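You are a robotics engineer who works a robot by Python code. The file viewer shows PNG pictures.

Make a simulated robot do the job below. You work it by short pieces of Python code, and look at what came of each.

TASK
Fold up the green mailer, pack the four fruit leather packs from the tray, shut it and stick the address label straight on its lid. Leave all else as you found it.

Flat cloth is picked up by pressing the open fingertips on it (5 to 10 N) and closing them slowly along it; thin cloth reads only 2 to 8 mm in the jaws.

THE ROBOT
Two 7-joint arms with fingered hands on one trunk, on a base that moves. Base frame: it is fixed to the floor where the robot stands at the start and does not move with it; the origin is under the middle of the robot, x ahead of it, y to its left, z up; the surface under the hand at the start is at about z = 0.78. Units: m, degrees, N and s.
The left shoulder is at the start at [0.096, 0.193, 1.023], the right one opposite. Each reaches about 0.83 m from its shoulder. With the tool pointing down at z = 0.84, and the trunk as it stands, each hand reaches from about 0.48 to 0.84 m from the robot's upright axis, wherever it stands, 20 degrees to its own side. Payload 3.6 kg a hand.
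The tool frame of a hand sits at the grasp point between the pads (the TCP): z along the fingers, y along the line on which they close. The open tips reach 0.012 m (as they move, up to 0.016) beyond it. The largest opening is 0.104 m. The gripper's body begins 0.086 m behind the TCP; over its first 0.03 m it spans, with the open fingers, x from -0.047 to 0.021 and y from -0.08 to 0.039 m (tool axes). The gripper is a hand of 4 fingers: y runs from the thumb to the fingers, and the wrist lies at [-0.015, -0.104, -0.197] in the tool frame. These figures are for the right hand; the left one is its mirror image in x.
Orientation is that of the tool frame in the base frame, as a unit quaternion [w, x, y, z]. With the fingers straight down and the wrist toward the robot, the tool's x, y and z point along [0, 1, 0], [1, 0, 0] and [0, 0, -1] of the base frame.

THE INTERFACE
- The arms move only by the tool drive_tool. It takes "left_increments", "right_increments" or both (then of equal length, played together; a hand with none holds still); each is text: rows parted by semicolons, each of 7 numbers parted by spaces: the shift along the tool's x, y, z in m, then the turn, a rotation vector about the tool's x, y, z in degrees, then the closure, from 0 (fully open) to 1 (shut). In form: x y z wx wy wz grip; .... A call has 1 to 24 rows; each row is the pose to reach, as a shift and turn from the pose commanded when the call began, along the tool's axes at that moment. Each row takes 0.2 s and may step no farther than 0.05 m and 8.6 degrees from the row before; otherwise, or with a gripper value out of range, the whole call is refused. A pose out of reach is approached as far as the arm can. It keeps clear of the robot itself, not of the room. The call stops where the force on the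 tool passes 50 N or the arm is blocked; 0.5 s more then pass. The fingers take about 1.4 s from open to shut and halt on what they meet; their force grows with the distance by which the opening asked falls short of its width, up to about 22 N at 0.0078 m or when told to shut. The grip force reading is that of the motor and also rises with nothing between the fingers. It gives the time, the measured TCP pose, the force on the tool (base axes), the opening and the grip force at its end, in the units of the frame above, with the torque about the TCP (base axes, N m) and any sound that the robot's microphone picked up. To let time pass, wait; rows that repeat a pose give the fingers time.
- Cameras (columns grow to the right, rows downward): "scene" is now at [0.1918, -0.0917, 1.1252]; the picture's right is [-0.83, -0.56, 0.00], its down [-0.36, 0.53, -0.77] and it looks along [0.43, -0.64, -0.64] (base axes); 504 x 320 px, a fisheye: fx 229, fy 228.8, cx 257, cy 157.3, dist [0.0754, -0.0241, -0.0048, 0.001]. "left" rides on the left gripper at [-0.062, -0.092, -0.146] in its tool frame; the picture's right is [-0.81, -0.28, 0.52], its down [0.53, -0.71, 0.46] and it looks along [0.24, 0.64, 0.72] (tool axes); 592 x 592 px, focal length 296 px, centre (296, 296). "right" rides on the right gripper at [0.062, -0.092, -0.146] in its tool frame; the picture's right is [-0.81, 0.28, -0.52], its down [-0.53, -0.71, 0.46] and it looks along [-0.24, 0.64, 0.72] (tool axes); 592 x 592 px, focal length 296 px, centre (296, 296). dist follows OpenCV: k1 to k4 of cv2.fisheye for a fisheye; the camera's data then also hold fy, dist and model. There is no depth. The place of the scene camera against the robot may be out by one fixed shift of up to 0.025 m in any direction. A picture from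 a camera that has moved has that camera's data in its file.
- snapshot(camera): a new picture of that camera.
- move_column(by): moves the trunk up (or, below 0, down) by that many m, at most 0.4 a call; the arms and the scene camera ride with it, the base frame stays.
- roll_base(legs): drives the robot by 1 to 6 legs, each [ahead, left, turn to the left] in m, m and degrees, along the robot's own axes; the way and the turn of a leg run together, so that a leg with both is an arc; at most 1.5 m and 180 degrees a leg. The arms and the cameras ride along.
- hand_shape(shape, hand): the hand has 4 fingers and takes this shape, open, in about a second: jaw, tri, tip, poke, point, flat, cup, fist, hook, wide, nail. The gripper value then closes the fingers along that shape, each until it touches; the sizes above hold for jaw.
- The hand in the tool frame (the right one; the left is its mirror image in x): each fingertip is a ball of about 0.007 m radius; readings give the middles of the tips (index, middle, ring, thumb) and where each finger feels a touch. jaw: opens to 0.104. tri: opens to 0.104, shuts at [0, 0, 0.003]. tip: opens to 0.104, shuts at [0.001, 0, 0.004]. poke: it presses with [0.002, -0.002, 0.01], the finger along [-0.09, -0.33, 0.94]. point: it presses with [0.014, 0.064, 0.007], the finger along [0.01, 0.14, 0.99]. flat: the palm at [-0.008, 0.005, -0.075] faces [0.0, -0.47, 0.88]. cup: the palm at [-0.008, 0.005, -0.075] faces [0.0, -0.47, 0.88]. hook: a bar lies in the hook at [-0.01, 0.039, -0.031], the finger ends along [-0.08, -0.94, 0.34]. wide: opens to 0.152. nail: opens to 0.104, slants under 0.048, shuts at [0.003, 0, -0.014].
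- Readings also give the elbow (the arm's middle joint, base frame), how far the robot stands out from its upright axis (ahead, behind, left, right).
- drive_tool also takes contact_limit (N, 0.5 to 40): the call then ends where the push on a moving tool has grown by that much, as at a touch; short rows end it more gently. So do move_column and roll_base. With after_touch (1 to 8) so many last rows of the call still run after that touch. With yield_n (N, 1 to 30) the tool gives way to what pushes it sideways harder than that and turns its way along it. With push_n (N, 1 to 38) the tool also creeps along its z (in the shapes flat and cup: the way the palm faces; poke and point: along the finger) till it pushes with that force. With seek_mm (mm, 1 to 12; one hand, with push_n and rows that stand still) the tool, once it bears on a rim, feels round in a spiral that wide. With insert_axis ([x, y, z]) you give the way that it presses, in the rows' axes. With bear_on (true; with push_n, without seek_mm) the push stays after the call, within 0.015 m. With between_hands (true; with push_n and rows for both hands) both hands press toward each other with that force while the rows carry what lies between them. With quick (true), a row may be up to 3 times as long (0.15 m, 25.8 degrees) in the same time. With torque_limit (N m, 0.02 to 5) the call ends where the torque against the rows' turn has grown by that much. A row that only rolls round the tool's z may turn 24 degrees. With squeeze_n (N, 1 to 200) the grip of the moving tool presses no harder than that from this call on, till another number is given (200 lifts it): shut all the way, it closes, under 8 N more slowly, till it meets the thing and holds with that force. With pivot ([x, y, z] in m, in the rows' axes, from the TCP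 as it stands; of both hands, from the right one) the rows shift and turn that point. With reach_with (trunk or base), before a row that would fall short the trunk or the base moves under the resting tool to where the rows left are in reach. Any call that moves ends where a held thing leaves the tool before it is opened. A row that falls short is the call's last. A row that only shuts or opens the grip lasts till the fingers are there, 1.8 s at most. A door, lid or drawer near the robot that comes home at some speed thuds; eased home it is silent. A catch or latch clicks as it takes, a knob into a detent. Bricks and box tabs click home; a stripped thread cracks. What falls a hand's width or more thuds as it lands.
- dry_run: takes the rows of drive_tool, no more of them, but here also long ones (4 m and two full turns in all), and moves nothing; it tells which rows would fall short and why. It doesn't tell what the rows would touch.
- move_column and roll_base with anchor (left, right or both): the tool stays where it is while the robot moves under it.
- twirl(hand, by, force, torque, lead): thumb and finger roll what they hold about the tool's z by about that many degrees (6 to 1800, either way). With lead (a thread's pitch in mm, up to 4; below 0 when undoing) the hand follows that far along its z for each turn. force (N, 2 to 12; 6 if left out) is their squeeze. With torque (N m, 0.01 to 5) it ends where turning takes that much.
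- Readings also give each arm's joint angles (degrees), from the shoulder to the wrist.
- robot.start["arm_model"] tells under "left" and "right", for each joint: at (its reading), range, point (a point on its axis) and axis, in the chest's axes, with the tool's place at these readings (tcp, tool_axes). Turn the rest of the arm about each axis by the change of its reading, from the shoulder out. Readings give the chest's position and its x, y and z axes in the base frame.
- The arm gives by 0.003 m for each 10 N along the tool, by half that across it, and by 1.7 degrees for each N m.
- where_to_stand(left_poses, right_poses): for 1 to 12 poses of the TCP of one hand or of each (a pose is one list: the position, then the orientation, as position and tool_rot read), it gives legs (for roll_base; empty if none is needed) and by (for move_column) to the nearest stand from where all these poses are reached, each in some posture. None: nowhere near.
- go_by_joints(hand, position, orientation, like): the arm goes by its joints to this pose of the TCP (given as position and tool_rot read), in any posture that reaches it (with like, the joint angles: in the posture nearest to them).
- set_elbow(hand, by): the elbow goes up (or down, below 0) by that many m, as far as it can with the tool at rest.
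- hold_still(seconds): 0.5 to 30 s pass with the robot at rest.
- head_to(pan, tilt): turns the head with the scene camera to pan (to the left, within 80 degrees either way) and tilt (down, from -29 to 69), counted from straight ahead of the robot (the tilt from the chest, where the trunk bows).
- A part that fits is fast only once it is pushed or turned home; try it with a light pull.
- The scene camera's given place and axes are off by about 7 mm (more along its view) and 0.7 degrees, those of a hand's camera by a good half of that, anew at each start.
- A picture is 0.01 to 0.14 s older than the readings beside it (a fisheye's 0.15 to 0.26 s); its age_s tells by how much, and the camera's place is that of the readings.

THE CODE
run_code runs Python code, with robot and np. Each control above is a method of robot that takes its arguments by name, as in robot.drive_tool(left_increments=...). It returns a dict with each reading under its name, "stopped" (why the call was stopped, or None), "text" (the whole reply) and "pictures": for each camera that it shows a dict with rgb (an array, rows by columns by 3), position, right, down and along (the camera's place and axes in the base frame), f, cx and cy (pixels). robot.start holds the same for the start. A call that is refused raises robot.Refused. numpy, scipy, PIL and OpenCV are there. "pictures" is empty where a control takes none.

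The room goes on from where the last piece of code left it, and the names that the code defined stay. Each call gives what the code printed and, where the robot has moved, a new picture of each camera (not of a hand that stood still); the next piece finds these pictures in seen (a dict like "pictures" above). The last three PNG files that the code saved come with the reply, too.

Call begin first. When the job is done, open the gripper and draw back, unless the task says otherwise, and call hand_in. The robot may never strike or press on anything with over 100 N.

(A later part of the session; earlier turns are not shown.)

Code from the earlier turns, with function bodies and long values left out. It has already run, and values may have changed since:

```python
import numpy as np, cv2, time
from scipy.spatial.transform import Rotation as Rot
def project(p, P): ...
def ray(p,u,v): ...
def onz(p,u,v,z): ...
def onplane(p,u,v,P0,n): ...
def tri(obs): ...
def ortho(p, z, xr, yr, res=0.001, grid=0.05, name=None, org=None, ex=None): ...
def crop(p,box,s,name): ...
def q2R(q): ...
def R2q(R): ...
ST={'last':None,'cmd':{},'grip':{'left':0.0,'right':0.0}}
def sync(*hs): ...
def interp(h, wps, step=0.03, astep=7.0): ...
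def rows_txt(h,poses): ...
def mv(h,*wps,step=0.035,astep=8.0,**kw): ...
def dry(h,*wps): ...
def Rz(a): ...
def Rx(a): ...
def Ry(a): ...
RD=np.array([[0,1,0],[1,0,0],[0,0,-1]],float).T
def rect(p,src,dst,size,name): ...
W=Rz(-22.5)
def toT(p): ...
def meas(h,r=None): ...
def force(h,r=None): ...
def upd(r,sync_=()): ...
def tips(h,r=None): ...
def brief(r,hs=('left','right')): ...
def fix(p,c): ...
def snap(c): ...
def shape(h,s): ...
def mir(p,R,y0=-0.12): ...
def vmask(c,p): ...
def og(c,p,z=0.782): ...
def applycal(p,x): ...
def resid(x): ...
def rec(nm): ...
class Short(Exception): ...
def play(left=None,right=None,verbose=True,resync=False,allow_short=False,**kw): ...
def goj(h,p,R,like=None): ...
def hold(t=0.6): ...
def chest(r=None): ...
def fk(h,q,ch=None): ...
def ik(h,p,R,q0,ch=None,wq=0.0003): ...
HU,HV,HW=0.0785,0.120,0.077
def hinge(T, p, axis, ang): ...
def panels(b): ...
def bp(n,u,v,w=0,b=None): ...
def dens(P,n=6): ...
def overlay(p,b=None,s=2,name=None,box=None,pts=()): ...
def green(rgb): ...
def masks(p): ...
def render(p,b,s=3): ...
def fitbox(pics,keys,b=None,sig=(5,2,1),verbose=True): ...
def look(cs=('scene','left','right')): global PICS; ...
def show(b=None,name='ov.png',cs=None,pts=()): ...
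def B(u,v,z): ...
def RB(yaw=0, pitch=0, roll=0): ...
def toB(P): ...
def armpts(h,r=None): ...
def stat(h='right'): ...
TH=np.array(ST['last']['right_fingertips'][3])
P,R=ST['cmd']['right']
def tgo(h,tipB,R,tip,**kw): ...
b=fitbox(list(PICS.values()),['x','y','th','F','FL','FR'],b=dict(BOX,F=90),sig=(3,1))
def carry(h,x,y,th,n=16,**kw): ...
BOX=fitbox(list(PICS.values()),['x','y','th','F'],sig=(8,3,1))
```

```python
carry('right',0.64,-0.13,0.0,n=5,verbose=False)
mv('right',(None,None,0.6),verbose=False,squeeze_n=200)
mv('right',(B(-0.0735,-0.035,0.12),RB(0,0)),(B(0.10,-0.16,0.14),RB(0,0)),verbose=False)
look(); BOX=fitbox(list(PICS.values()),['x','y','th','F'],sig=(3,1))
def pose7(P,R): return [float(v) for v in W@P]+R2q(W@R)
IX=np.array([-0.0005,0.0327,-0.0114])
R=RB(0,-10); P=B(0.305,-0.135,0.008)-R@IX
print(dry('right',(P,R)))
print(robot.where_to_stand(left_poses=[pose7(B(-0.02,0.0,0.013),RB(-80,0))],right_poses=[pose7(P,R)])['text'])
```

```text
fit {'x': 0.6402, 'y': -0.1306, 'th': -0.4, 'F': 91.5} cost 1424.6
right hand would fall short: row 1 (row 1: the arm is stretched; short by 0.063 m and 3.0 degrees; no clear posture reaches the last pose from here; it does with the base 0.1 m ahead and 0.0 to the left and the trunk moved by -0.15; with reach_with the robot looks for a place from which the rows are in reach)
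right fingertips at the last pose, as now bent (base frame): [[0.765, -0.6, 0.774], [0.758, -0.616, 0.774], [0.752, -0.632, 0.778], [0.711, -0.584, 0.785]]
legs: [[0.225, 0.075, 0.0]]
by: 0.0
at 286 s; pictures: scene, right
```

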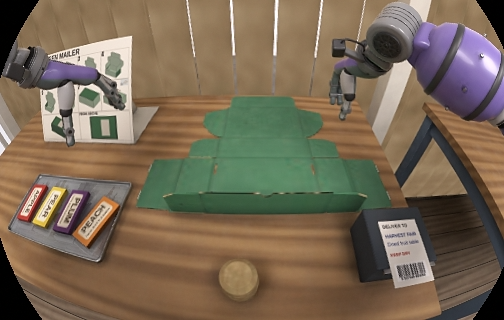

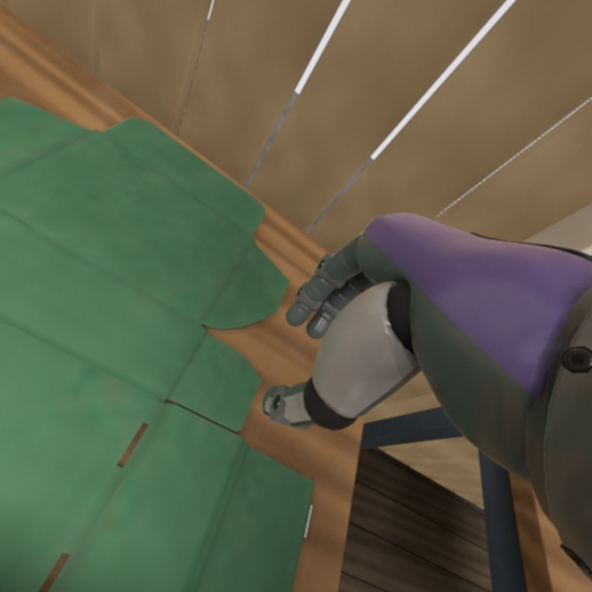

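```python
play(left=interp('left',[([0.60,0.14,1.04],Rz(-35)@RD)]),right=interp('right',[([0.70,-0.30,1.0],RB(0,0))]),verbose=False)
r=robot.roll_base(legs=[[0.09,0,0]]); upd(r,('left','right')); print(r['stopped'],r['robot x, y, heading'])
r=robot.move_column(by=-0.04); upd(r,('left','right')); print(r['stopped'],chest()[0])
shape('right','nail'); mv('right',(None,None,0.5),verbose=False)
look(); BOX=fitbox(list(PICS.values()),['x','y','th','F'],sig=(3,1))
R=RB(0,-10); P=B(0.305,-0.135,0.008)-R@IX
print(dry('right',(P,R)))
print(dry('left',(B(-0.02,0.0,0.12),RB(-75,0)),(B(-0.02,0.0,0.013),RB(-75,0))))
```

```text
None [0.1298, -0.1844, -22.4]
None [ 0.26138707 -0.1204394   1.0727    ]
fit {'x': 0.6392, 'y': -0.1298, 'th': -0.5, 'F': 88.6} cost 1743.0
every row is in reach
right fingertips at the last pose, as now bent (base frame): [[0.768, -0.607, 0.788], [0.739, -0.604, 0.831], [0.731, -0.618, 0.839], [0.711, -0.582, 0.798]]
every row is in reach
left fingertips at the last pose, as now bent (base frame): [[0.506, -0.414, 0.79], [0.523, -0.417, 0.789], [0.539, -0.42, 0.793], [0.529, -0.298, 0.791]]
at 292 s; pictures: scene, right, left
```

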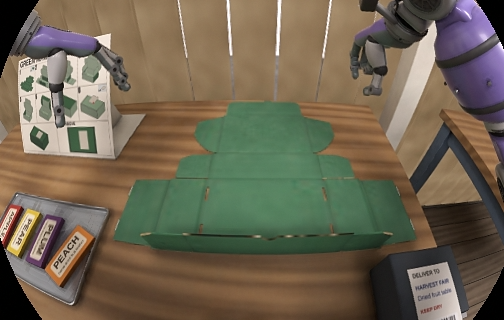

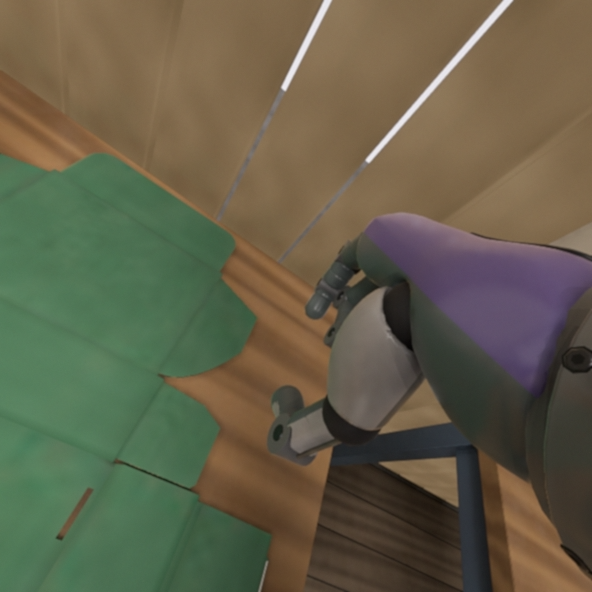

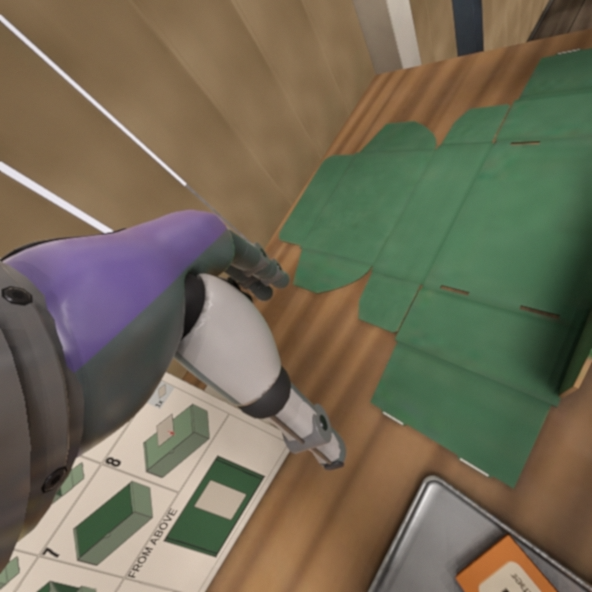

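```python
RL=RB(-70,0)@Rx(-0.5)
R=RB(0,-9)
play(left=interp('left',[(B(-0.005,-0.03,0.16),RL),(B(-0.005,-0.03,0.02),RL)]),right=interp('right',[(B(0.30,-0.135,0.10)-R@IX,R),(B(0.312,-0.135,0.03)-R@IX,R)]))
P,R_=ST['cmd']['left']; r=mv('left',*[(P,R_)]*10,push_n=20,bear_on=True,verbose=False); stat('left')
look(); BOX=fitbox(list(PICS.values()),['x','y','th','F'],sig=(3,1))
ortho(PICS['right'],0.7815,(0.85,1.02),(-0.34,-0.18),0.0002,grid=0.01,name='a.png')
print(B(0.2985,-0.109,0),B(0.2775,-0.177,0))
```

```text
t=295.6 stopped=None
 left: p=[ 0.633  -0.1605  0.7997] F=[-0.5 -0.7  0.6] gap=0.1018 gf=0.1 q=[82, 25, -53, 117, 59, -80, 1]
 right: p=[ 0.9165 -0.2674  0.8054] F=[-0.1 -0.2 -0.6] gap=0.0515 gf=0.2 q=[105, 16, -50, 51, 41, -76, 24]
  left err mm [-0.9 -0.7 -0.3] deg 0.5
  right err mm [ 0.6 -0.8  1.5] deg 0.4
tips [[7.9, -89.0, 11.4], [-26.8, 24.6, 8.2]] F [-2.6  4.3 19.3] touch [None, [23.7, -86.0, 2.6], None, [-27.2, 24.6, 3.6]] 
fit {'x': 0.6406, 'y': -0.1305, 'th': -0.5, 'F': 87.9} cost 2691.4
[ 0.93808889 -0.24216609  0.78      ] [ 0.91649147 -0.30997871  0.78      ]
at 298 s; pictures: scene, right, left, a.png
```

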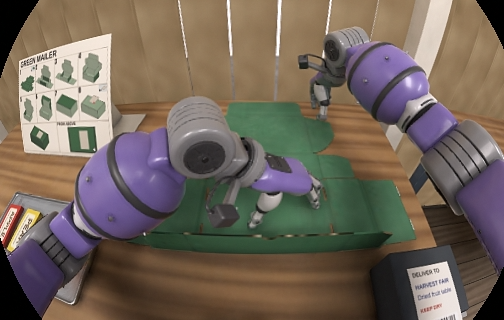

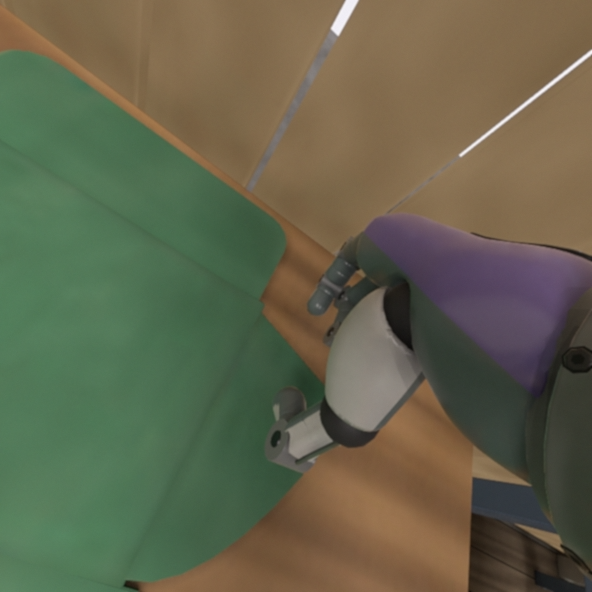

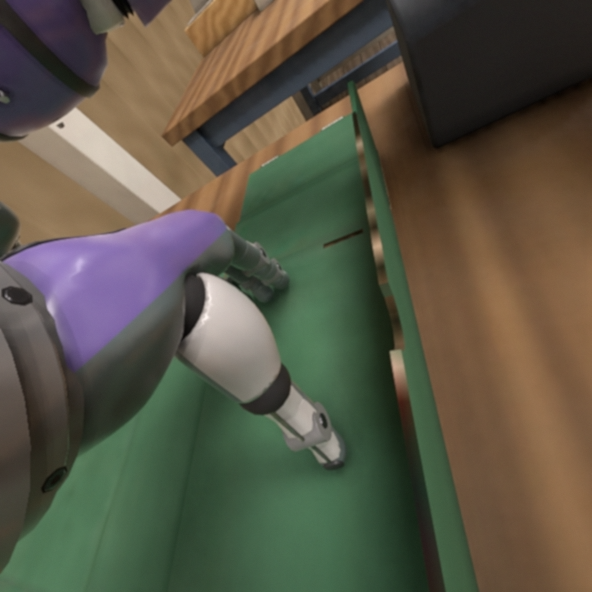

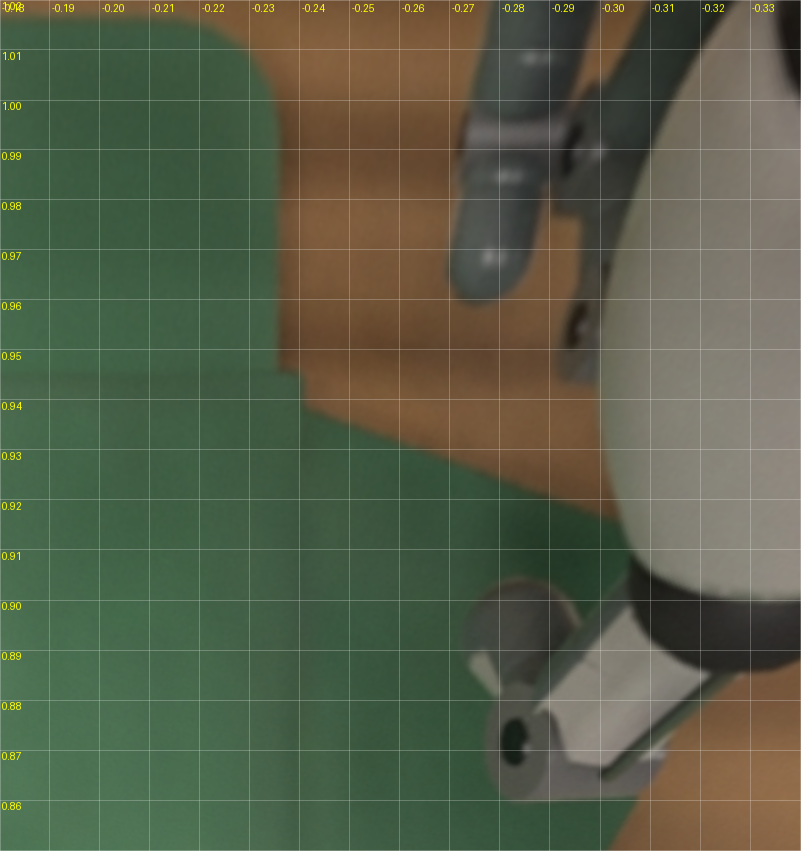

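```python
R=RB(-10,-9)
mv('right',(B(0.304,-0.131,0.022)-R@IX,R),(B(0.304,-0.131,0.012)-R@IX,R),verbose=False)
P,R=ST['cmd']['right']; r=mv('right',*[(P,R)]*8,push_n=2,verbose=False); stat()
P,R=ST['cmd']['right']; fw=Rz(BOX['th'])[:,0]; d=Rz(-10)@fw
for i in range(12):
    P=P-d*0.0015
    r=mv('right',(P,R),verbose=False); stat()
    if force('right')@d>5: break
```

```text
tips [[305.0, -130.3, 7.8], [238.8, -119.0, 19.3]] F [ 1.2 -0.3  2.5] touch [[301.9, -126.1, 0.1], None, None, None] 
tips [[303.6, -129.6, 7.7], [237.4, -118.3, 19.0]] F [ 1.2 -0.   3.4] touch [[301.0, -125.4, 0.7], None, None, None] 
tips [[302.3, -129.1, 7.2], [236.1, -117.8, 18.3]] F [ 1.7 -0.6  3.1] touch [[300.1, -126.2, -1.4], None, None, None] 
tips [[300.2, -129.7, 6.9], [234.0, -118.4, 18.2]] F [1.2 0.8 3.4] touch [[297.6, -126.1, 0.1], None, None, None] 
tips [[299.2, -130.2, 8.5], [233.0, -118.9, 19.6]] F [ 2.1 -0.5  3.6] touch [[296.2, -127.5, 1.0], None, None, None] 
tips [[298.9, -127.6, 7.1], [232.7, -116.2, 18.4]] F [ 1.2 -0.5  2.4] touch [[296.5, -123.4, -1.5], None, None, None] 
tips [[297.1, -130.7, 7.9], [230.9, -119.4, 19.0]] F [1.9 0.2 3.2] touch [[293.7, -127.6, 0.8], None, None, None] 
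tips [[298.2, -130.1, 7.7], [230.2, -118.5, 19.3]] F [2.6 0.9 3. ] touch [[293.5, -127.4, 1.0], None, None, None] 
tips [[295.8, -129.8, 8.9], [227.8, -118.2, 20.5]] F [5.3 0.9 4.1] touch [[292.9, -128.5, 3.1], None, None, None]
at 308 s; pictures: scene, right, left
```

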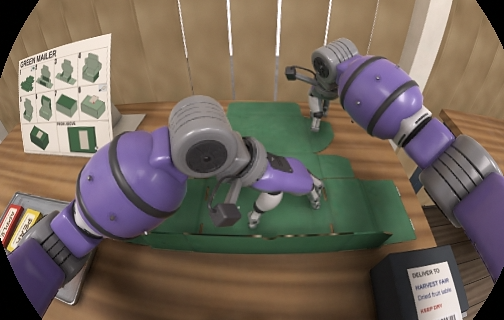

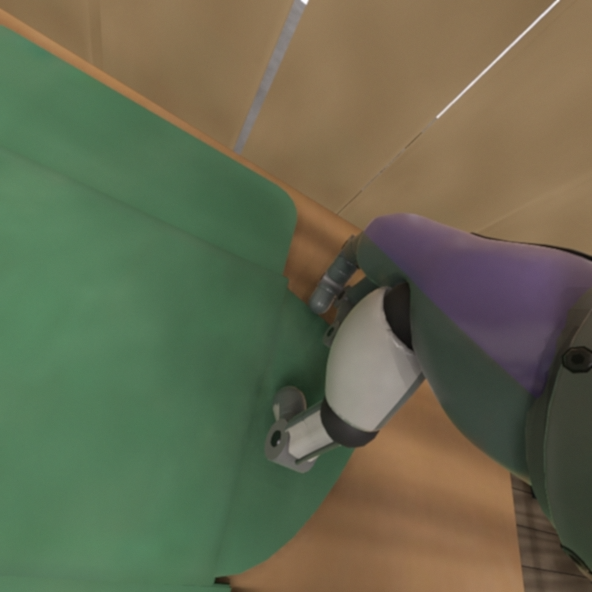

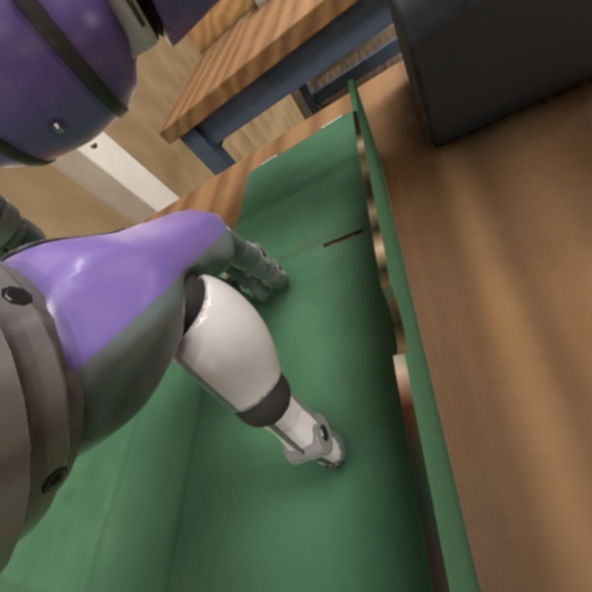

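```python
def arc(h,out,L,ang,end,frt,das,R=None,dirn=None,gain=0.0003,verbose=True):
    # out: horizontal unit vector from hinge to the flat flap's edge
    P,R0=ST['cmd'][h]; R=R0 if R is None else R; up=np.array([0,0,1.])
    while ang<end:
        a=np.radians(ang); rad=out*np.cos(a)+up*np.sin(a); tan=-out*np.sin(a)+up*np.cos(a)
        F=force(h); fr=F@rad; ft=F@tan; da=das(ang)
        a2=np.radians(ang+da); rad2=out*np.cos(a2)+up*np.sin(a2)
        P=P+L*(rad2-rad)-rad*np.clip((frt(ang)-fr)*gain,-0.001,0.001); ang+=da
        r=mv(h,(P,R),step=0.006,verbose=False)
        if verbose: print(round(ang,1),'fr,ft',round(fr,1),round(ft,1),end=' '); stat(h)
        if r.get(h+'_touch') is None: print('LOST'); break
    return ang
ang=arc('right',fw,0.213,0,5,lambda a:5.5,lambda a:0.4 if a<2 else 0.8)
look(); b=fitbox(list(PICS.values()),['x','y','th','B'],b=dict(BOX,B=ang),sig=(3,1))
```

```text
0.4 fr,ft 5.3 4.1 tips [[295.4, -129.4, 9.0], [229.3, -118.0, 20.6]] F [ 9.5 -1.5  1.9] touch [[293.1, -126.7, 2.0], None, None, None] 
0.8 fr,ft 9.6 1.8 tips [[294.2, -128.5, 9.7], [228.9, -118.0, 21.6]] F [ 9.3 -0.8 -0.5] touch [[291.7, -126.0, 2.8], None, None, None] 
1.2 fr,ft 9.3 -0.6 tips [[295.6, -129.0, 9.8], [230.3, -118.5, 21.7]] F [ 8.1 -1.4 -0.8] touch [[293.6, -126.7, 3.2], None, None, None] 
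1.6 fr,ft 8.1 -1.0 tips [[295.4, -130.5, 11.2], [230.6, -119.4, 22.8]] F [ 7.6 -0.7 -0.2] touch [[293.2, -127.0, 5.0], None, None, None] 
2.0 fr,ft 7.6 -0.4 tips [[296.5, -130.2, 12.2], [231.8, -119.0, 24.0]] F [ 6.8 -1.2 -0.5] touch [[294.7, -127.0, 5.2], None, None, None] 
2.8 fr,ft 6.8 -0.7 tips [[295.2, -129.3, 16.0], [230.4, -118.1, 27.7]] F [ 4.9 -2.1 -0.3] touch [[293.3, -126.5, 9.8], None, None, None] 
3.6 fr,ft 4.9 -0.5 tips [[294.7, -128.8, 19.3], [230.0, -117.6, 31.0]] F [ 3.1 -0.7  0.4] touch [[292.5, -125.6, 11.5], None, None, None] 
4.4 fr,ft 3.2 0.2 tips [[296.0, -130.9, 22.2], [229.9, -118.6, 33.5]] F [ 3.3 -1.9 -0.5] touch [[292.6, -127.6, 13.8], None, None, None] 
5.2 fr,ft 3.2 -0.8 tips [[295.4, -130.2, 24.6], [228.9, -117.8, 36.4]] F [ 4.9 -1.6  0.1] touch [[293.7, -125.5, 16.8], None, None, None] 
fit {'x': 0.6405, 'y': -0.1315, 'th': -0.3, 'B': 5.0} cost 3080.8
at 318 s; pictures: scene, right
```

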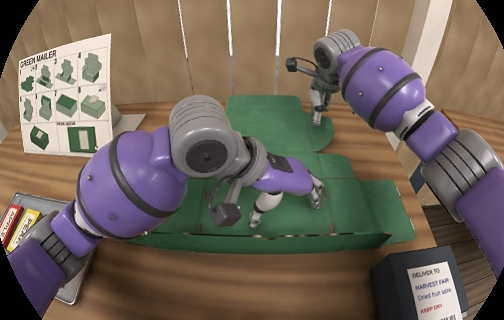

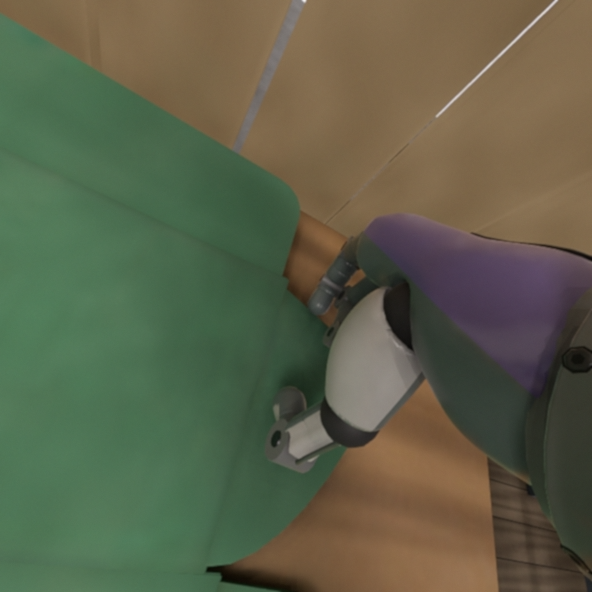

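```python
ang=arc('right',fw,0.213,ang,33,lambda a:4.5 if a<15 else 3.0,lambda a:1.5 if a<12 else 3)
look(); b=fitbox(list(PICS.values()),['x','y','th','B','LID','DR','TK'],b=dict(BOX,B=ang),sig=(5,3,1)); show(b)
```

```text
6.7 fr,ft 4.9 -0.3 tips [[295.0, -130.8, 30.0], [229.0, -119.2, 41.6]] F [ 5.3 -1.3  0.2] touch [[292.3, -126.9, 22.5], None, None, None] 
8.2 fr,ft 5.3 -0.4 tips [[294.1, -129.4, 36.5], [228.1, -117.8, 48.1]] F [ 5.9 -1.8  0.6] touch [[291.9, -124.7, 29.1], None, None, None] 
9.7 fr,ft 5.9 -0.2 tips [[294.3, -131.6, 40.9], [228.3, -120.0, 52.5]] F [ 6.  -1.5  0.4] touch [[292.0, -127.2, 32.7], None, None, None] 
11.2 fr,ft 5.9 -0.6 tips [[292.4, -129.8, 46.5], [226.4, -118.2, 58.1]] F [ 5.1 -1.1 -0.1] touch [[290.3, -124.9, 38.6], None, None, None] 
12.7 fr,ft 5.0 -1.1 tips [[290.7, -129.8, 52.8], [226.3, -118.1, 64.0]] F [ 4.  -1.8  0.8] touch [[288.9, -125.0, 44.0], None, None, None] 
15.7 fr,ft 4.1 -0.1 tips [[288.1, -129.7, 62.2], [222.8, -117.9, 74.4]] F [ 4.4 -1.5  0.5] touch [[285.5, -126.0, 54.3], None, None, None] 
18.7 fr,ft 4.4 -0.7 tips [[279.6, -127.6, 75.5], [218.6, -117.9, 86.8]] F [ 0.2  0.6 -0.2] touch None 
LOST
fit {'x': 0.6403, 'y': -0.1303, 'th': -0.7, 'B': -11.7, 'LID': 15.0, 'DR': 12.6, 'TK': 8.2} cost 2012.7
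at 326 s; pictures: scene, right, ov.png
```

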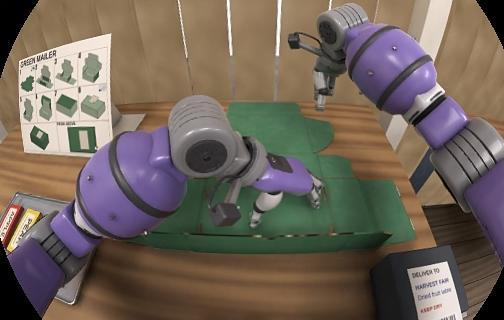

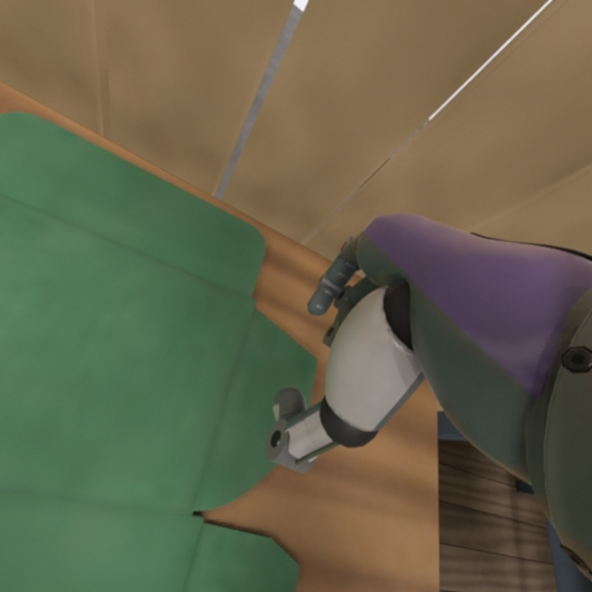

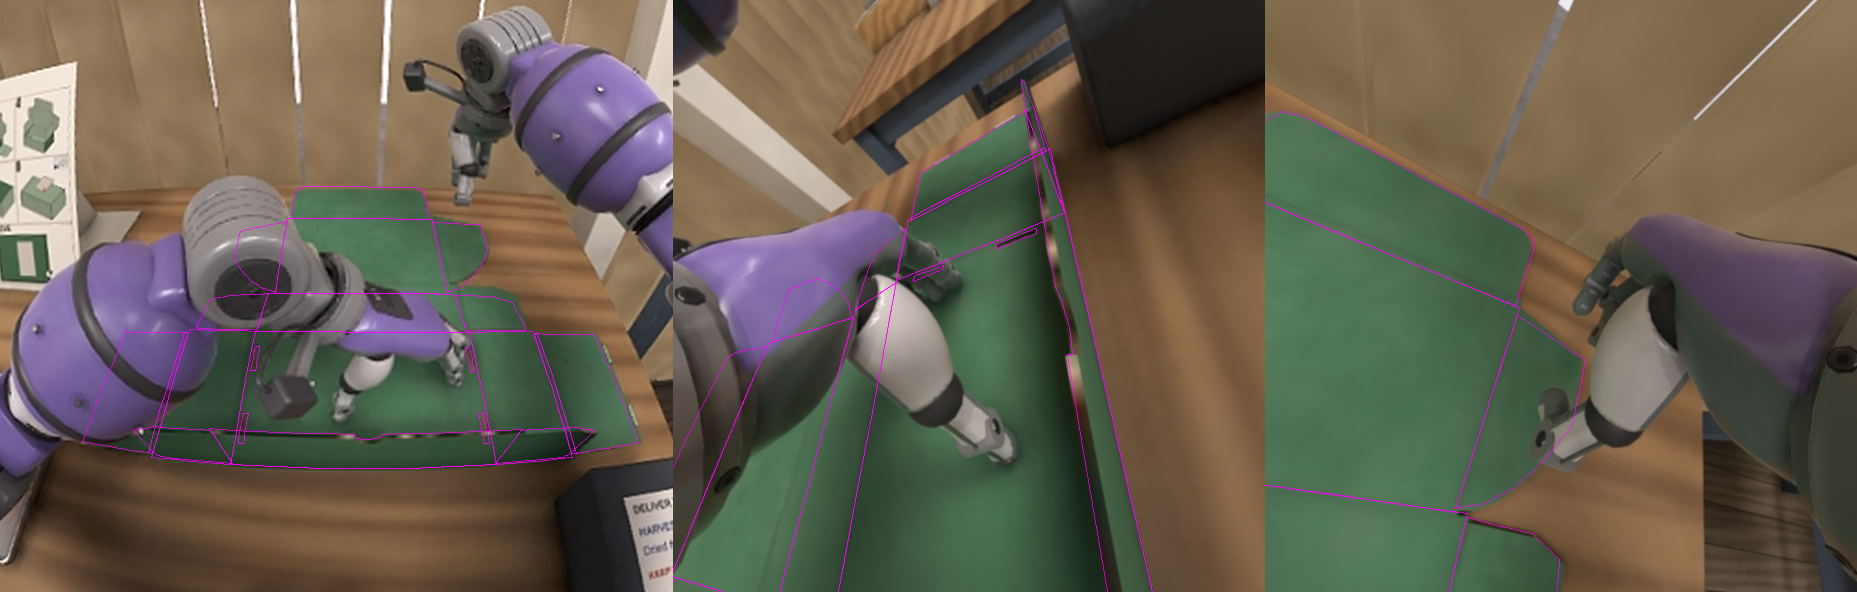

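```python
b=fitbox(list(PICS.values()),['B','LID','DR'],b=dict(BOX),sig=(3,1))
mv('right',(B(0.29,-0.131,0.05),RB(-10,-14),0.7),verbose=False); hold(0.5)
IX=np.array(ST['last']['right_fingertips'][0]); print(IX)
R=RB(-10,-14)
mv('right',(B(0.304,-0.131,0.022)-R@IX,R),(B(0.304,-0.131,0.012)-R@IX,R))
P,R=ST['cmd']['right']; r=mv('right',*[(P,R)]*8,push_n=2,verbose=False); stat()
P,R=ST['cmd']['right']
for i in range(12):
    P=P-d*0.0015
    r=mv('right',(P,R),verbose=False); stat()
    if force('right')@d>5: break
```

```text
fit {'B': -0.5, 'LID': 1.2, 'DR': -1.4} cost 1913.3
[ 0.0027  0.0231 -0.0137]
t=330.2 stopped=None
 right: p=[ 0.9158 -0.2626  0.7818] F=[-1.2  0.3  0.3] gap=0.0316 gf=0.1 q=[108, 9, -50, 35, 39, -76, 30]
 left_still pressing with: 20
 left_touch: [None, [0.0086, 0.0618, 0.0101], None, [-0.0033, -0.0652, 0.0081]]
  right err mm [-1.8 -0.4 -2.5] deg 0.3
tips [[300.9, -130.5, 6.8], [257.0, -123.0, 19.7]] F [0.3 0.2 2.6] touch [[303.0, -128.8, -1.8], None, None, None] 
tips [[300.9, -130.6, 7.2], [256.4, -124.1, 19.7]] F [1.4 0.2 4.3] touch [[303.1, -128.6, -0.3], None, None, None] 
tips [[299.6, -130.1, 8.2], [255.3, -122.7, 20.0]] F [1.1 0.2 3. ] touch [[301.7, -127.8, 0.8], None, None, None] 
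tips [[298.6, -129.2, 6.8], [254.2, -121.9, 19.7]] F [ 1.6 -0.7  3.8] touch [[301.8, -127.4, -0.5], None, None, None] 
tips [[298.0, -129.0, 7.1], [253.5, -121.7, 20.0]] F [2.2 0.2 4.2] touch [[299.6, -127.2, -0.3], None, None, None] 
tips [[296.9, -129.4, 6.7], [251.9, -121.6, 20.3]] F [4.  0.6 4.1] touch [[298.1, -127.2, 0.2], None, None, None] 
tips [[297.5, -130.4, 7.2], [251.1, -122.3, 21.3]] F [4.8 0.8 4. ] touch [[295.9, -129.1, 1.2], None, None, None] 
tips [[297.8, -131.2, 7.3], [251.1, -121.9, 21.3]] F [ 8.9 -1.2  4.7] touch [[294.9, -127.7, 0.3], None, None, None]
at 337 s; pictures: scene, right
```

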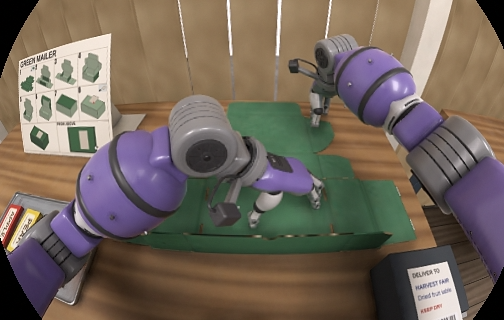

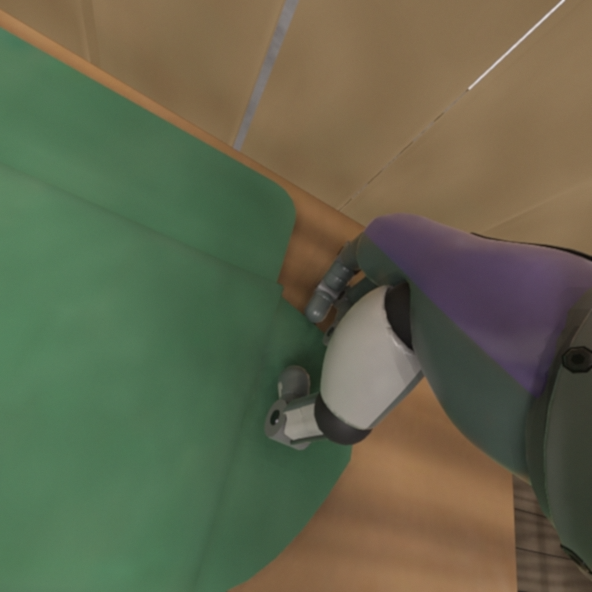

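```python
ang=arc('right',fw,0.213,0,2.9,lambda a:6.5,lambda a:0.5 if a<1 else 1.0)
def arc_open(h,out,L,a0,a1,da,**kw):
    P,R=ST['cmd'][h]; up=np.array([0,0,1.]); f=lambda a: L*(out*np.cos(np.radians(a))+up*np.sin(np.radians(a)))
    n=int(np.ceil(abs(a1-a0)/da)); poses=[(P+f(a)-f(a0),R,ST['grip'][h]) for a in np.linspace(a0,a1,n+1)[1:]]
    r=play(**{h:poses},verbose=False,**kw); a=np.radians(a1); F=force(h)
    print(a1,'fr,ft',round(F@(out*np.cos(a)+up*np.sin(a)),1),round(F@(-out*np.sin(a)+up*np.cos(a)),1),end=' '); stat(h); return r
if ST['last'].get('right_touch'):
    for a1 in (14,28,42):
        r=arc_open('right',fw,0.213,ang,a1,1.5); ang=a1
        if not r.get('right_touch'): break
look(); b=fitbox(list(PICS.values()),['B','LID'],b=dict(BOX,B=ang if r.get('right_touch') else 2),sig=(5,3,1)); show(b)
```

```text
0.5 fr,ft 8.9 4.7 tips [[296.6, -131.3, 9.5], [251.9, -123.1, 21.8]] F [11.3 -1.4  0.8] touch [[291.3, -127.7, 3.4], None, None, None] 
1.0 fr,ft 11.3 0.7 tips [[296.5, -132.6, 9.6], [251.9, -124.3, 22.1]] F [10.7 -2.1 -0.2] touch [[291.0, -128.0, 2.5], None, None, None] 
2.0 fr,ft 10.7 -0.4 tips [[297.1, -132.9, 13.6], [254.0, -124.2, 26.2]] F [ 9.1 -3.7 -0.2] touch [[291.8, -127.3, 8.0], None, None, None] 
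3.0 fr,ft 9.1 -0.5 tips [[294.2, -131.9, 17.9], [251.3, -123.9, 29.7]] F [ 7.2 -2.8  0.6] touch [[290.2, -127.0, 11.1], None, None, None] 
14 fr,ft 5.6 -0.9 tips [[290.3, -131.1, 56.9], [245.3, -123.4, 69.8]] F [ 5.6 -3.   0.5] touch [[285.1, -128.6, 49.8], None, None, None] 
28 fr,ft -0.7 0.1 tips [[270.0, -129.9, 105.7], [225.0, -122.3, 118.6]] F [-0.6 -1.  -0.2] touch None 
fit {'B': 3.7, 'LID': -5.5} cost 2051.8
at 347 s; pictures: scene, right, ov.png
```

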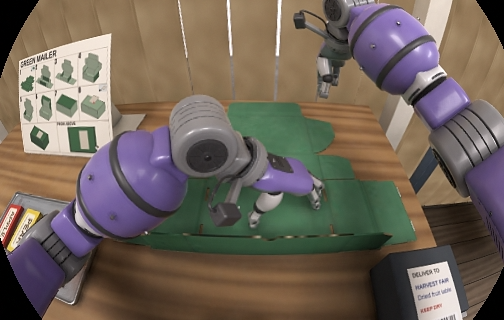

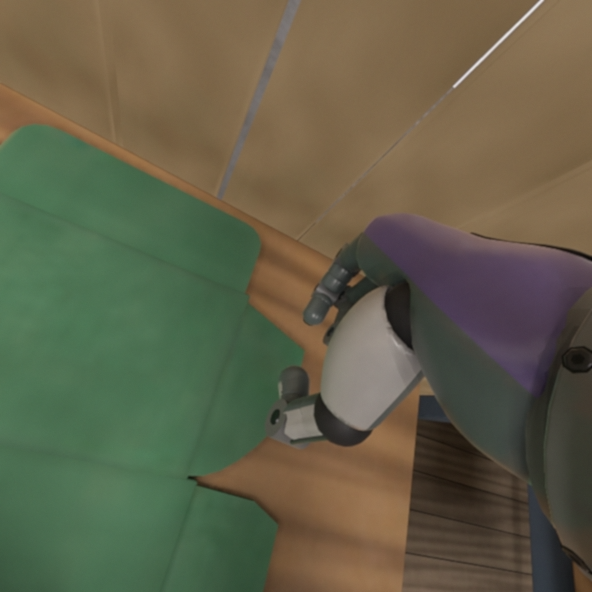

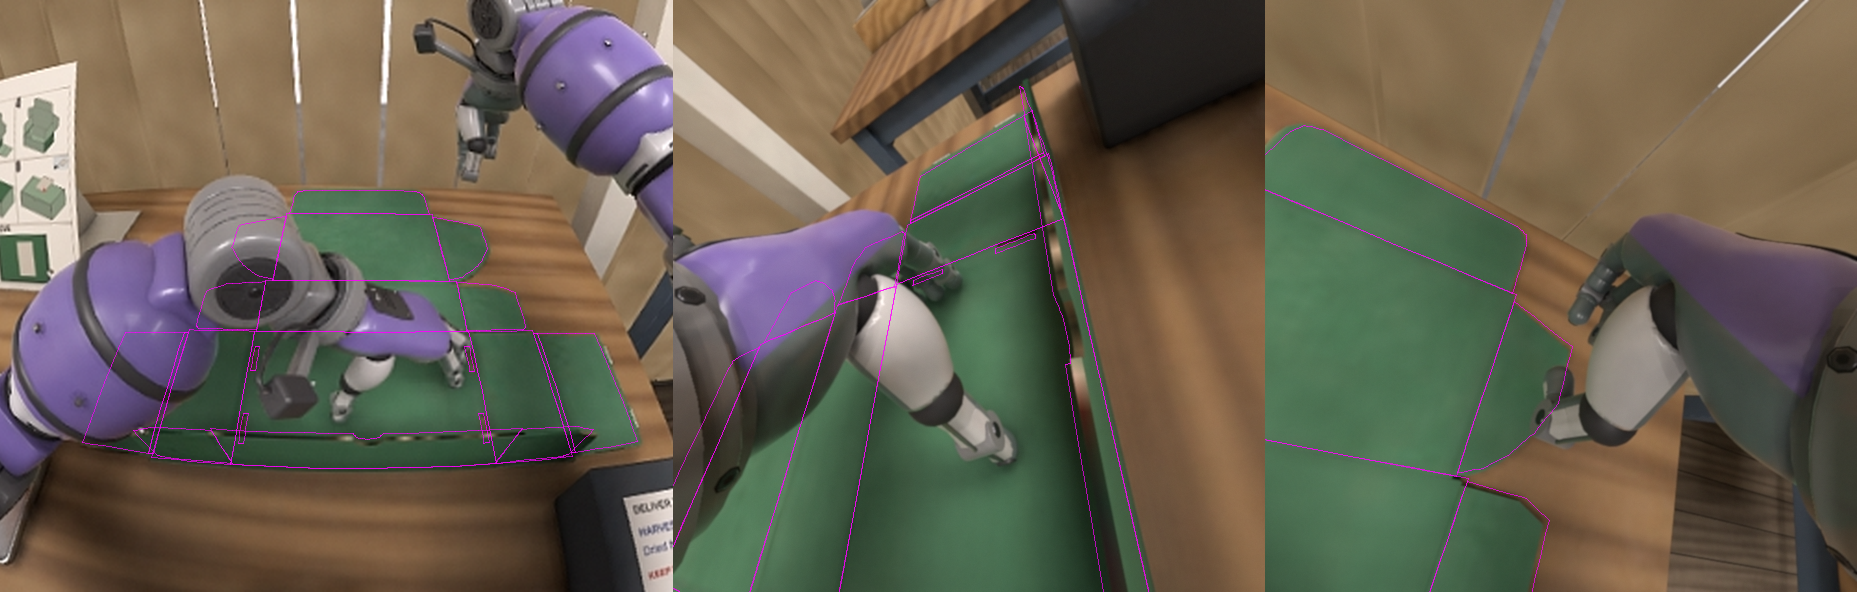

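```python
b=fitbox(list(PICS.values()),['x','y','th'],b=dict(BOX),sig=(3,1)); BOX=b
fw=Rz(BOX['th'])[:,0]; lf=Rz(BOX['th'])[:,1]
mv('right',(B(0.29,-0.131,0.05),RB(-10,-12),0.58),verbose=False); hold(0.5)
IX=np.array(ST['last']['right_fingertips'][0]); print(IX)
R=RB(-10,-12)
mv('right',(B(0.304,-0.131,0.022)-R@IX,R),(B(0.304,-0.131,0.012)-R@IX,R),verbose=False)
P,R=ST['cmd']['right']; r=mv('right',*[(P,R)]*8,push_n=2,verbose=False); stat()
P,R=ST['cmd']['right']
for i in range(12):
    P=P-d*0.0015
    r=mv('right',(P,R),verbose=False)
    if force('right')@d>4: break
stat()
def arc_rot(h,H0,axis,out,ang,end,frt,das,k=1.0,tip=None,gain=0.0003,cb=None):
    # turn the tip about the hinge (H0, axis); the hand turns by k times as much
    P,R=ST['cmd'][h]; up=np.array([0,0,1.])
    while ang<end:
        a=np.radians(ang); rad=out*np.cos(a)+up*np.sin(a); tan=-out*np.sin(a)+up*np.cos(a)
        F=force(h); fr=F@rad; ft=F@tan; da=das(ang)
        T=P+R@tip; T=H0+Rot.from_rotvec(axis*np.radians(da)).apply(T-H0)
        if frt is not None: T=T-rad*np.clip((frt(ang)-fr)*gain,-0.001,0.001)
        R=Rot.from_rotvec(axis*np.radians(da*k)).as_matrix()@R; P=T-R@tip; ang+=da
        r=mv(h,(P,R),step=0.006,verbose=False)
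        print(round(ang,1),'fr,ft',round(fr,1),round(ft,1),end=' '); stat(h)
        if cb: cb(ang)
        if r.get(h+'_touch') is None: print('LOST'); break
    return ang
FR=[]
def cb(a): FR.append((a,snap('right'),snap('scene')))
NAIL=IX+np.array([0.003,-0.003,0.007])
ang=arc_rot('right',B(HU,0,0.001),-lf,fw,0,12,lambda a:5,lambda a:0.5 if a<1 else 1.5,tip=NAIL,cb=cb)
look(); b=fitbox(list(PICS.values()),['B','LID','DR','TK'],b=dict(BOX,B=ang if ST['last'].get('right_touch') else 1),sig=(3,1)); show(b)
```

```text
fit {'x': 0.6386, 'y': -0.1283, 'th': -0.7} cost 1498.9
[ 0.0015  0.0283 -0.0123]
tips [[305.7, -131.4, 6.0], [248.9, -121.1, 19.4]] F [0.3 0.8 1.7] touch [[309.8, -128.9, -0.7], None, None, None] 
tips [[297.2, -132.1, 6.4], [238.2, -121.6, 20.8]] F [ 7.9 -1.1  3.1] touch [[293.5, -128.5, 1.5], None, None, None] 
0.5 fr,ft 7.9 3.1 tips [[297.5, -132.4, 6.4], [238.5, -121.8, 20.6]] F [ 7.7 -1.4  0.5] touch [[292.7, -129.3, 0.8], None, None, None] 
1.0 fr,ft 7.7 0.4 tips [[297.7, -131.3, 10.4], [240.8, -121.5, 23.3]] F [ 7.6 -2.5 -1.5] touch [[294.4, -128.3, 4.1], None, None, None] 
2.5 fr,ft 7.6 -1.6 tips [[298.9, -131.2, 15.8], [241.6, -121.1, 26.9]] F [ 9.2 -1.3 -0.2] touch [[294.8, -127.6, 9.9], None, None, None] 
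4.0 fr,ft 9.2 -0.6 tips [[299.1, -130.4, 22.3], [241.3, -120.6, 31.7]] F [ 5.4 -2.4  0.1] touch [[294.0, -126.6, 15.4], None, None, None] 
5.5 fr,ft 5.4 -0.3 tips [[296.5, -130.1, 26.9], [238.5, -120.7, 34.8]] F [ 6.1 -2.  -0.1] touch [[292.1, -125.9, 19.6], None, None, None] 
7.0 fr,ft 6.0 -0.7 tips [[296.1, -130.5, 32.4], [237.7, -120.7, 39.1]] F [ 2.9 -2.7 -1.1] touch [[293.2, -127.5, 25.6], None, None, None] 
8.5 fr,ft 2.7 -1.4 tips [[294.7, -131.2, 38.3], [236.2, -121.2, 43.6]] F [ 3.5 -1.4 -0.2] touch [[291.9, -126.6, 31.4], None, None, None] 
10.0 fr,ft 3.5 -0.7 tips [[293.7, -130.3, 42.2], [235.8, -120.9, 47.2]] F [ 4.6 -1.6  0.1] touch [[292.4, -126.9, 34.8], None, None, None] 
11.5 fr,ft 4.6 -0.7 tips [[292.2, -130.6, 48.5], [234.0, -120.7, 50.6]] F [ 4.6 -1.7  0.1] touch [[290.2, -126.9, 40.0], None, None, None] 
13.0 fr,ft 4.6 -0.8 tips [[291.3, -130.4, 55.1], [233.2, -120.3, 55.6]] F [ 4.5 -1.1 -0.2] touch [[289.5, -126.8, 46.7], None, None, None] 
fit {'B': 13.0, 'LID': -0.3, 'DR': -1.5, 'TK': 4.1} cost 3649.2
at 371 s; pictures: scene, right, ov.png
```

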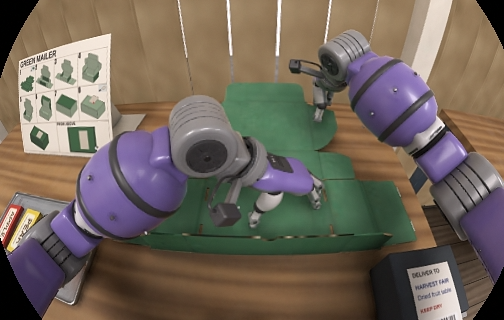

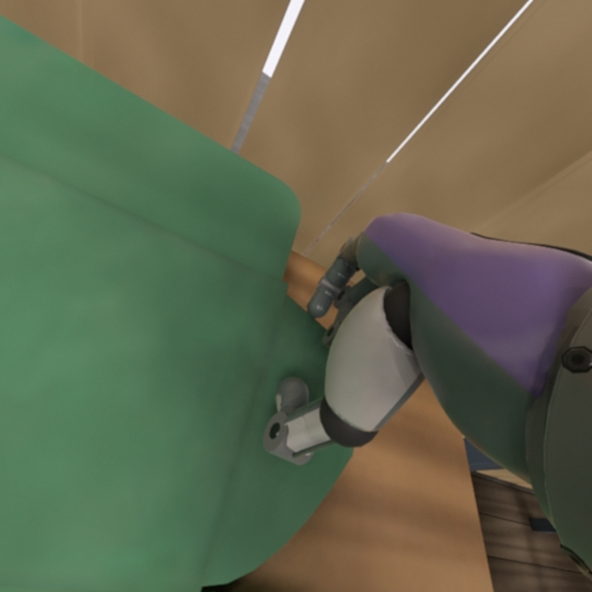

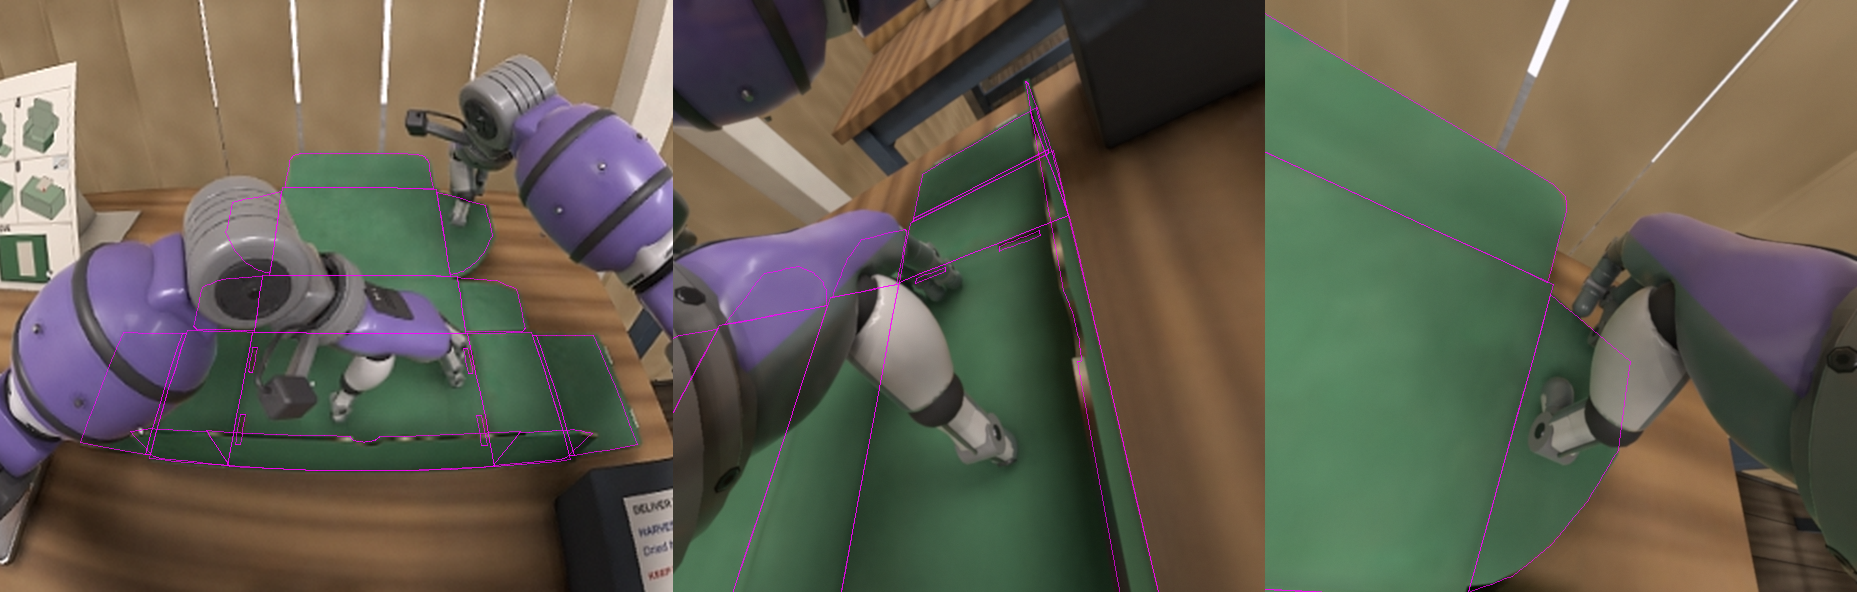

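```python
def swing(h,H0,axis,a0,a1,da,k,tip,dr=0.0,**kw):
    P,R=ST['cmd'][h]; T0=P+R@tip; n=int(np.ceil(abs(a1-a0)/da)); poses=[]
    rv=T0-H0; rv=rv-axis*(rv@axis); rv/=np.linalg.norm(rv)
    for i in range(1,n+1):
        a=(a1-a0)*i/n; T=H0+Rot.from_rotvec(axis*np.radians(a)).apply(T0-H0+rv*dr*min(1,i/2))
        Ri=Rot.from_rotvec(axis*np.radians(a*k)).as_matrix()@R; poses.append((T-Ri@tip,Ri,ST['grip'][h]))
    r=play(**{h:poses},verbose=False,**kw); stat(h); return r
r=swing('right',B(HU,0,0.001),-lf,13,65,5,0.4,NAIL,dr=-0.001)
look(); b=fitbox(list(PICS.values()),['B','LID'],b=dict(BOX,B=65 if r.get('right_touch') else 8),sig=(6,3,1)); show(b)
```

```text
tips [[168.6, -130.4, 202.9], [114.2, -120.3, 182.4]] F [0.5 0.3 0.4] touch None 
fit {'B': -1.2, 'LID': 1.9} cost 1463.7
at 376 s; pictures: scene, right, ov.png
```

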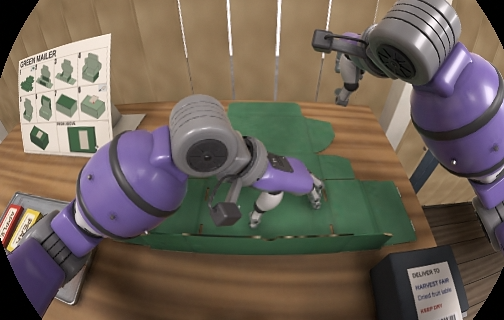

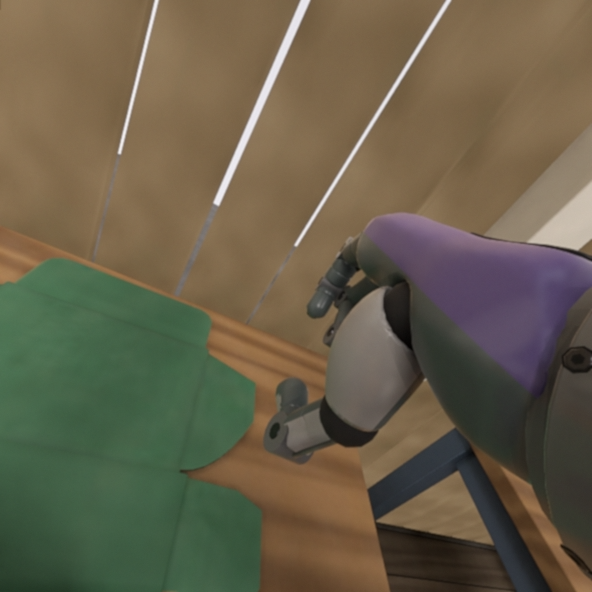

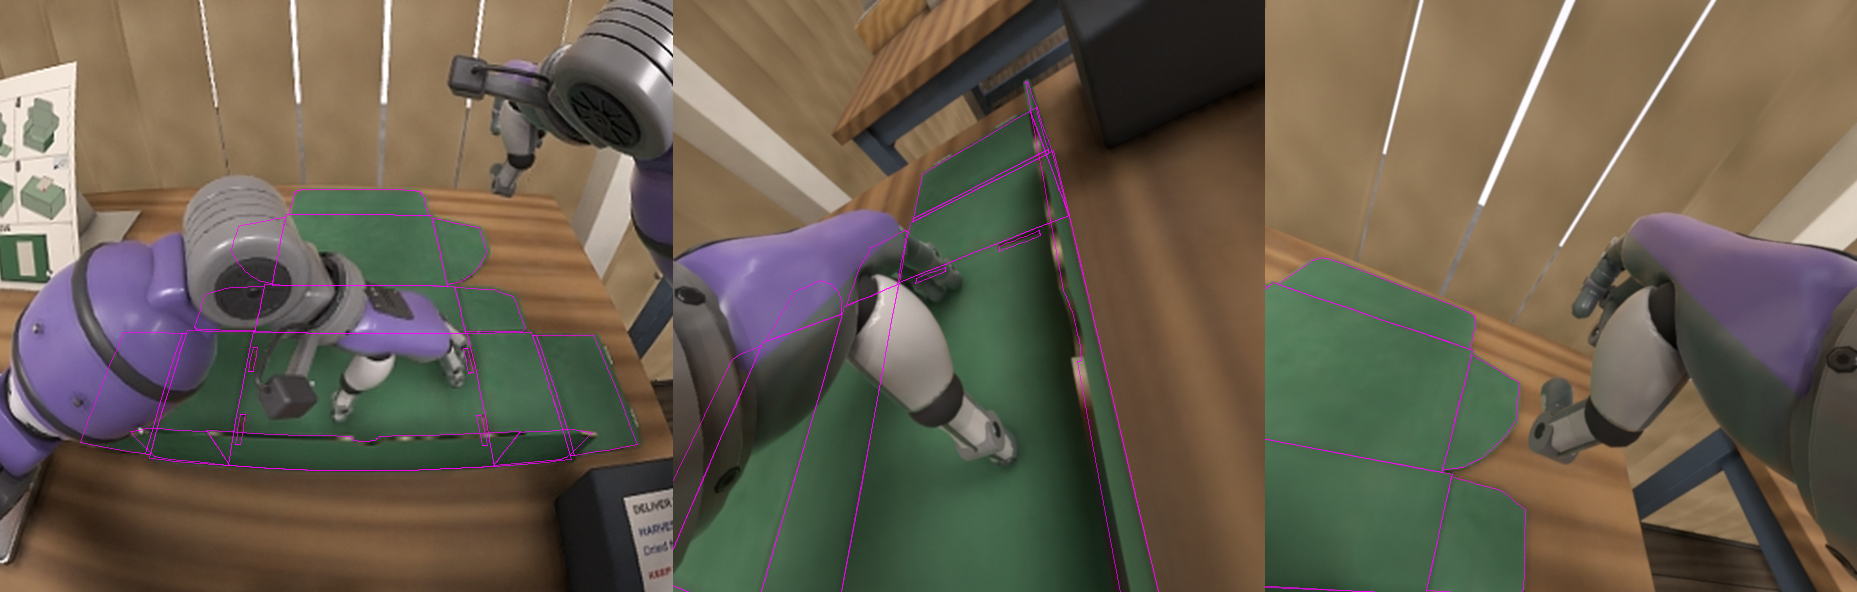

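```python
sync('left')
play(left=interp('left',[(ST['cmd']['left'][0]+[0,0,0.13],None),([0.62,0.12,1.04],Rz(-35)@RD)]),right=interp('right',[([0.72,-0.40,1.05],Rz(30)@RD)]),verbose=False)
r=robot.head_to(pan=0,tilt=50); upd(r)
look(); BOX=fitbox(list(PICS.values()),['x','y','th','F'],sig=(3,1))
ortho(PICS['scene'],0.78,(0.28,1.1),(-0.85,0.45),0.001,name='a.png')
```

```text
fit {'x': 0.6376, 'y': -0.1299, 'th': -0.6, 'F': 85.7} cost 1383.3
at 383 s; pictures: scene, right, left, a.png
```

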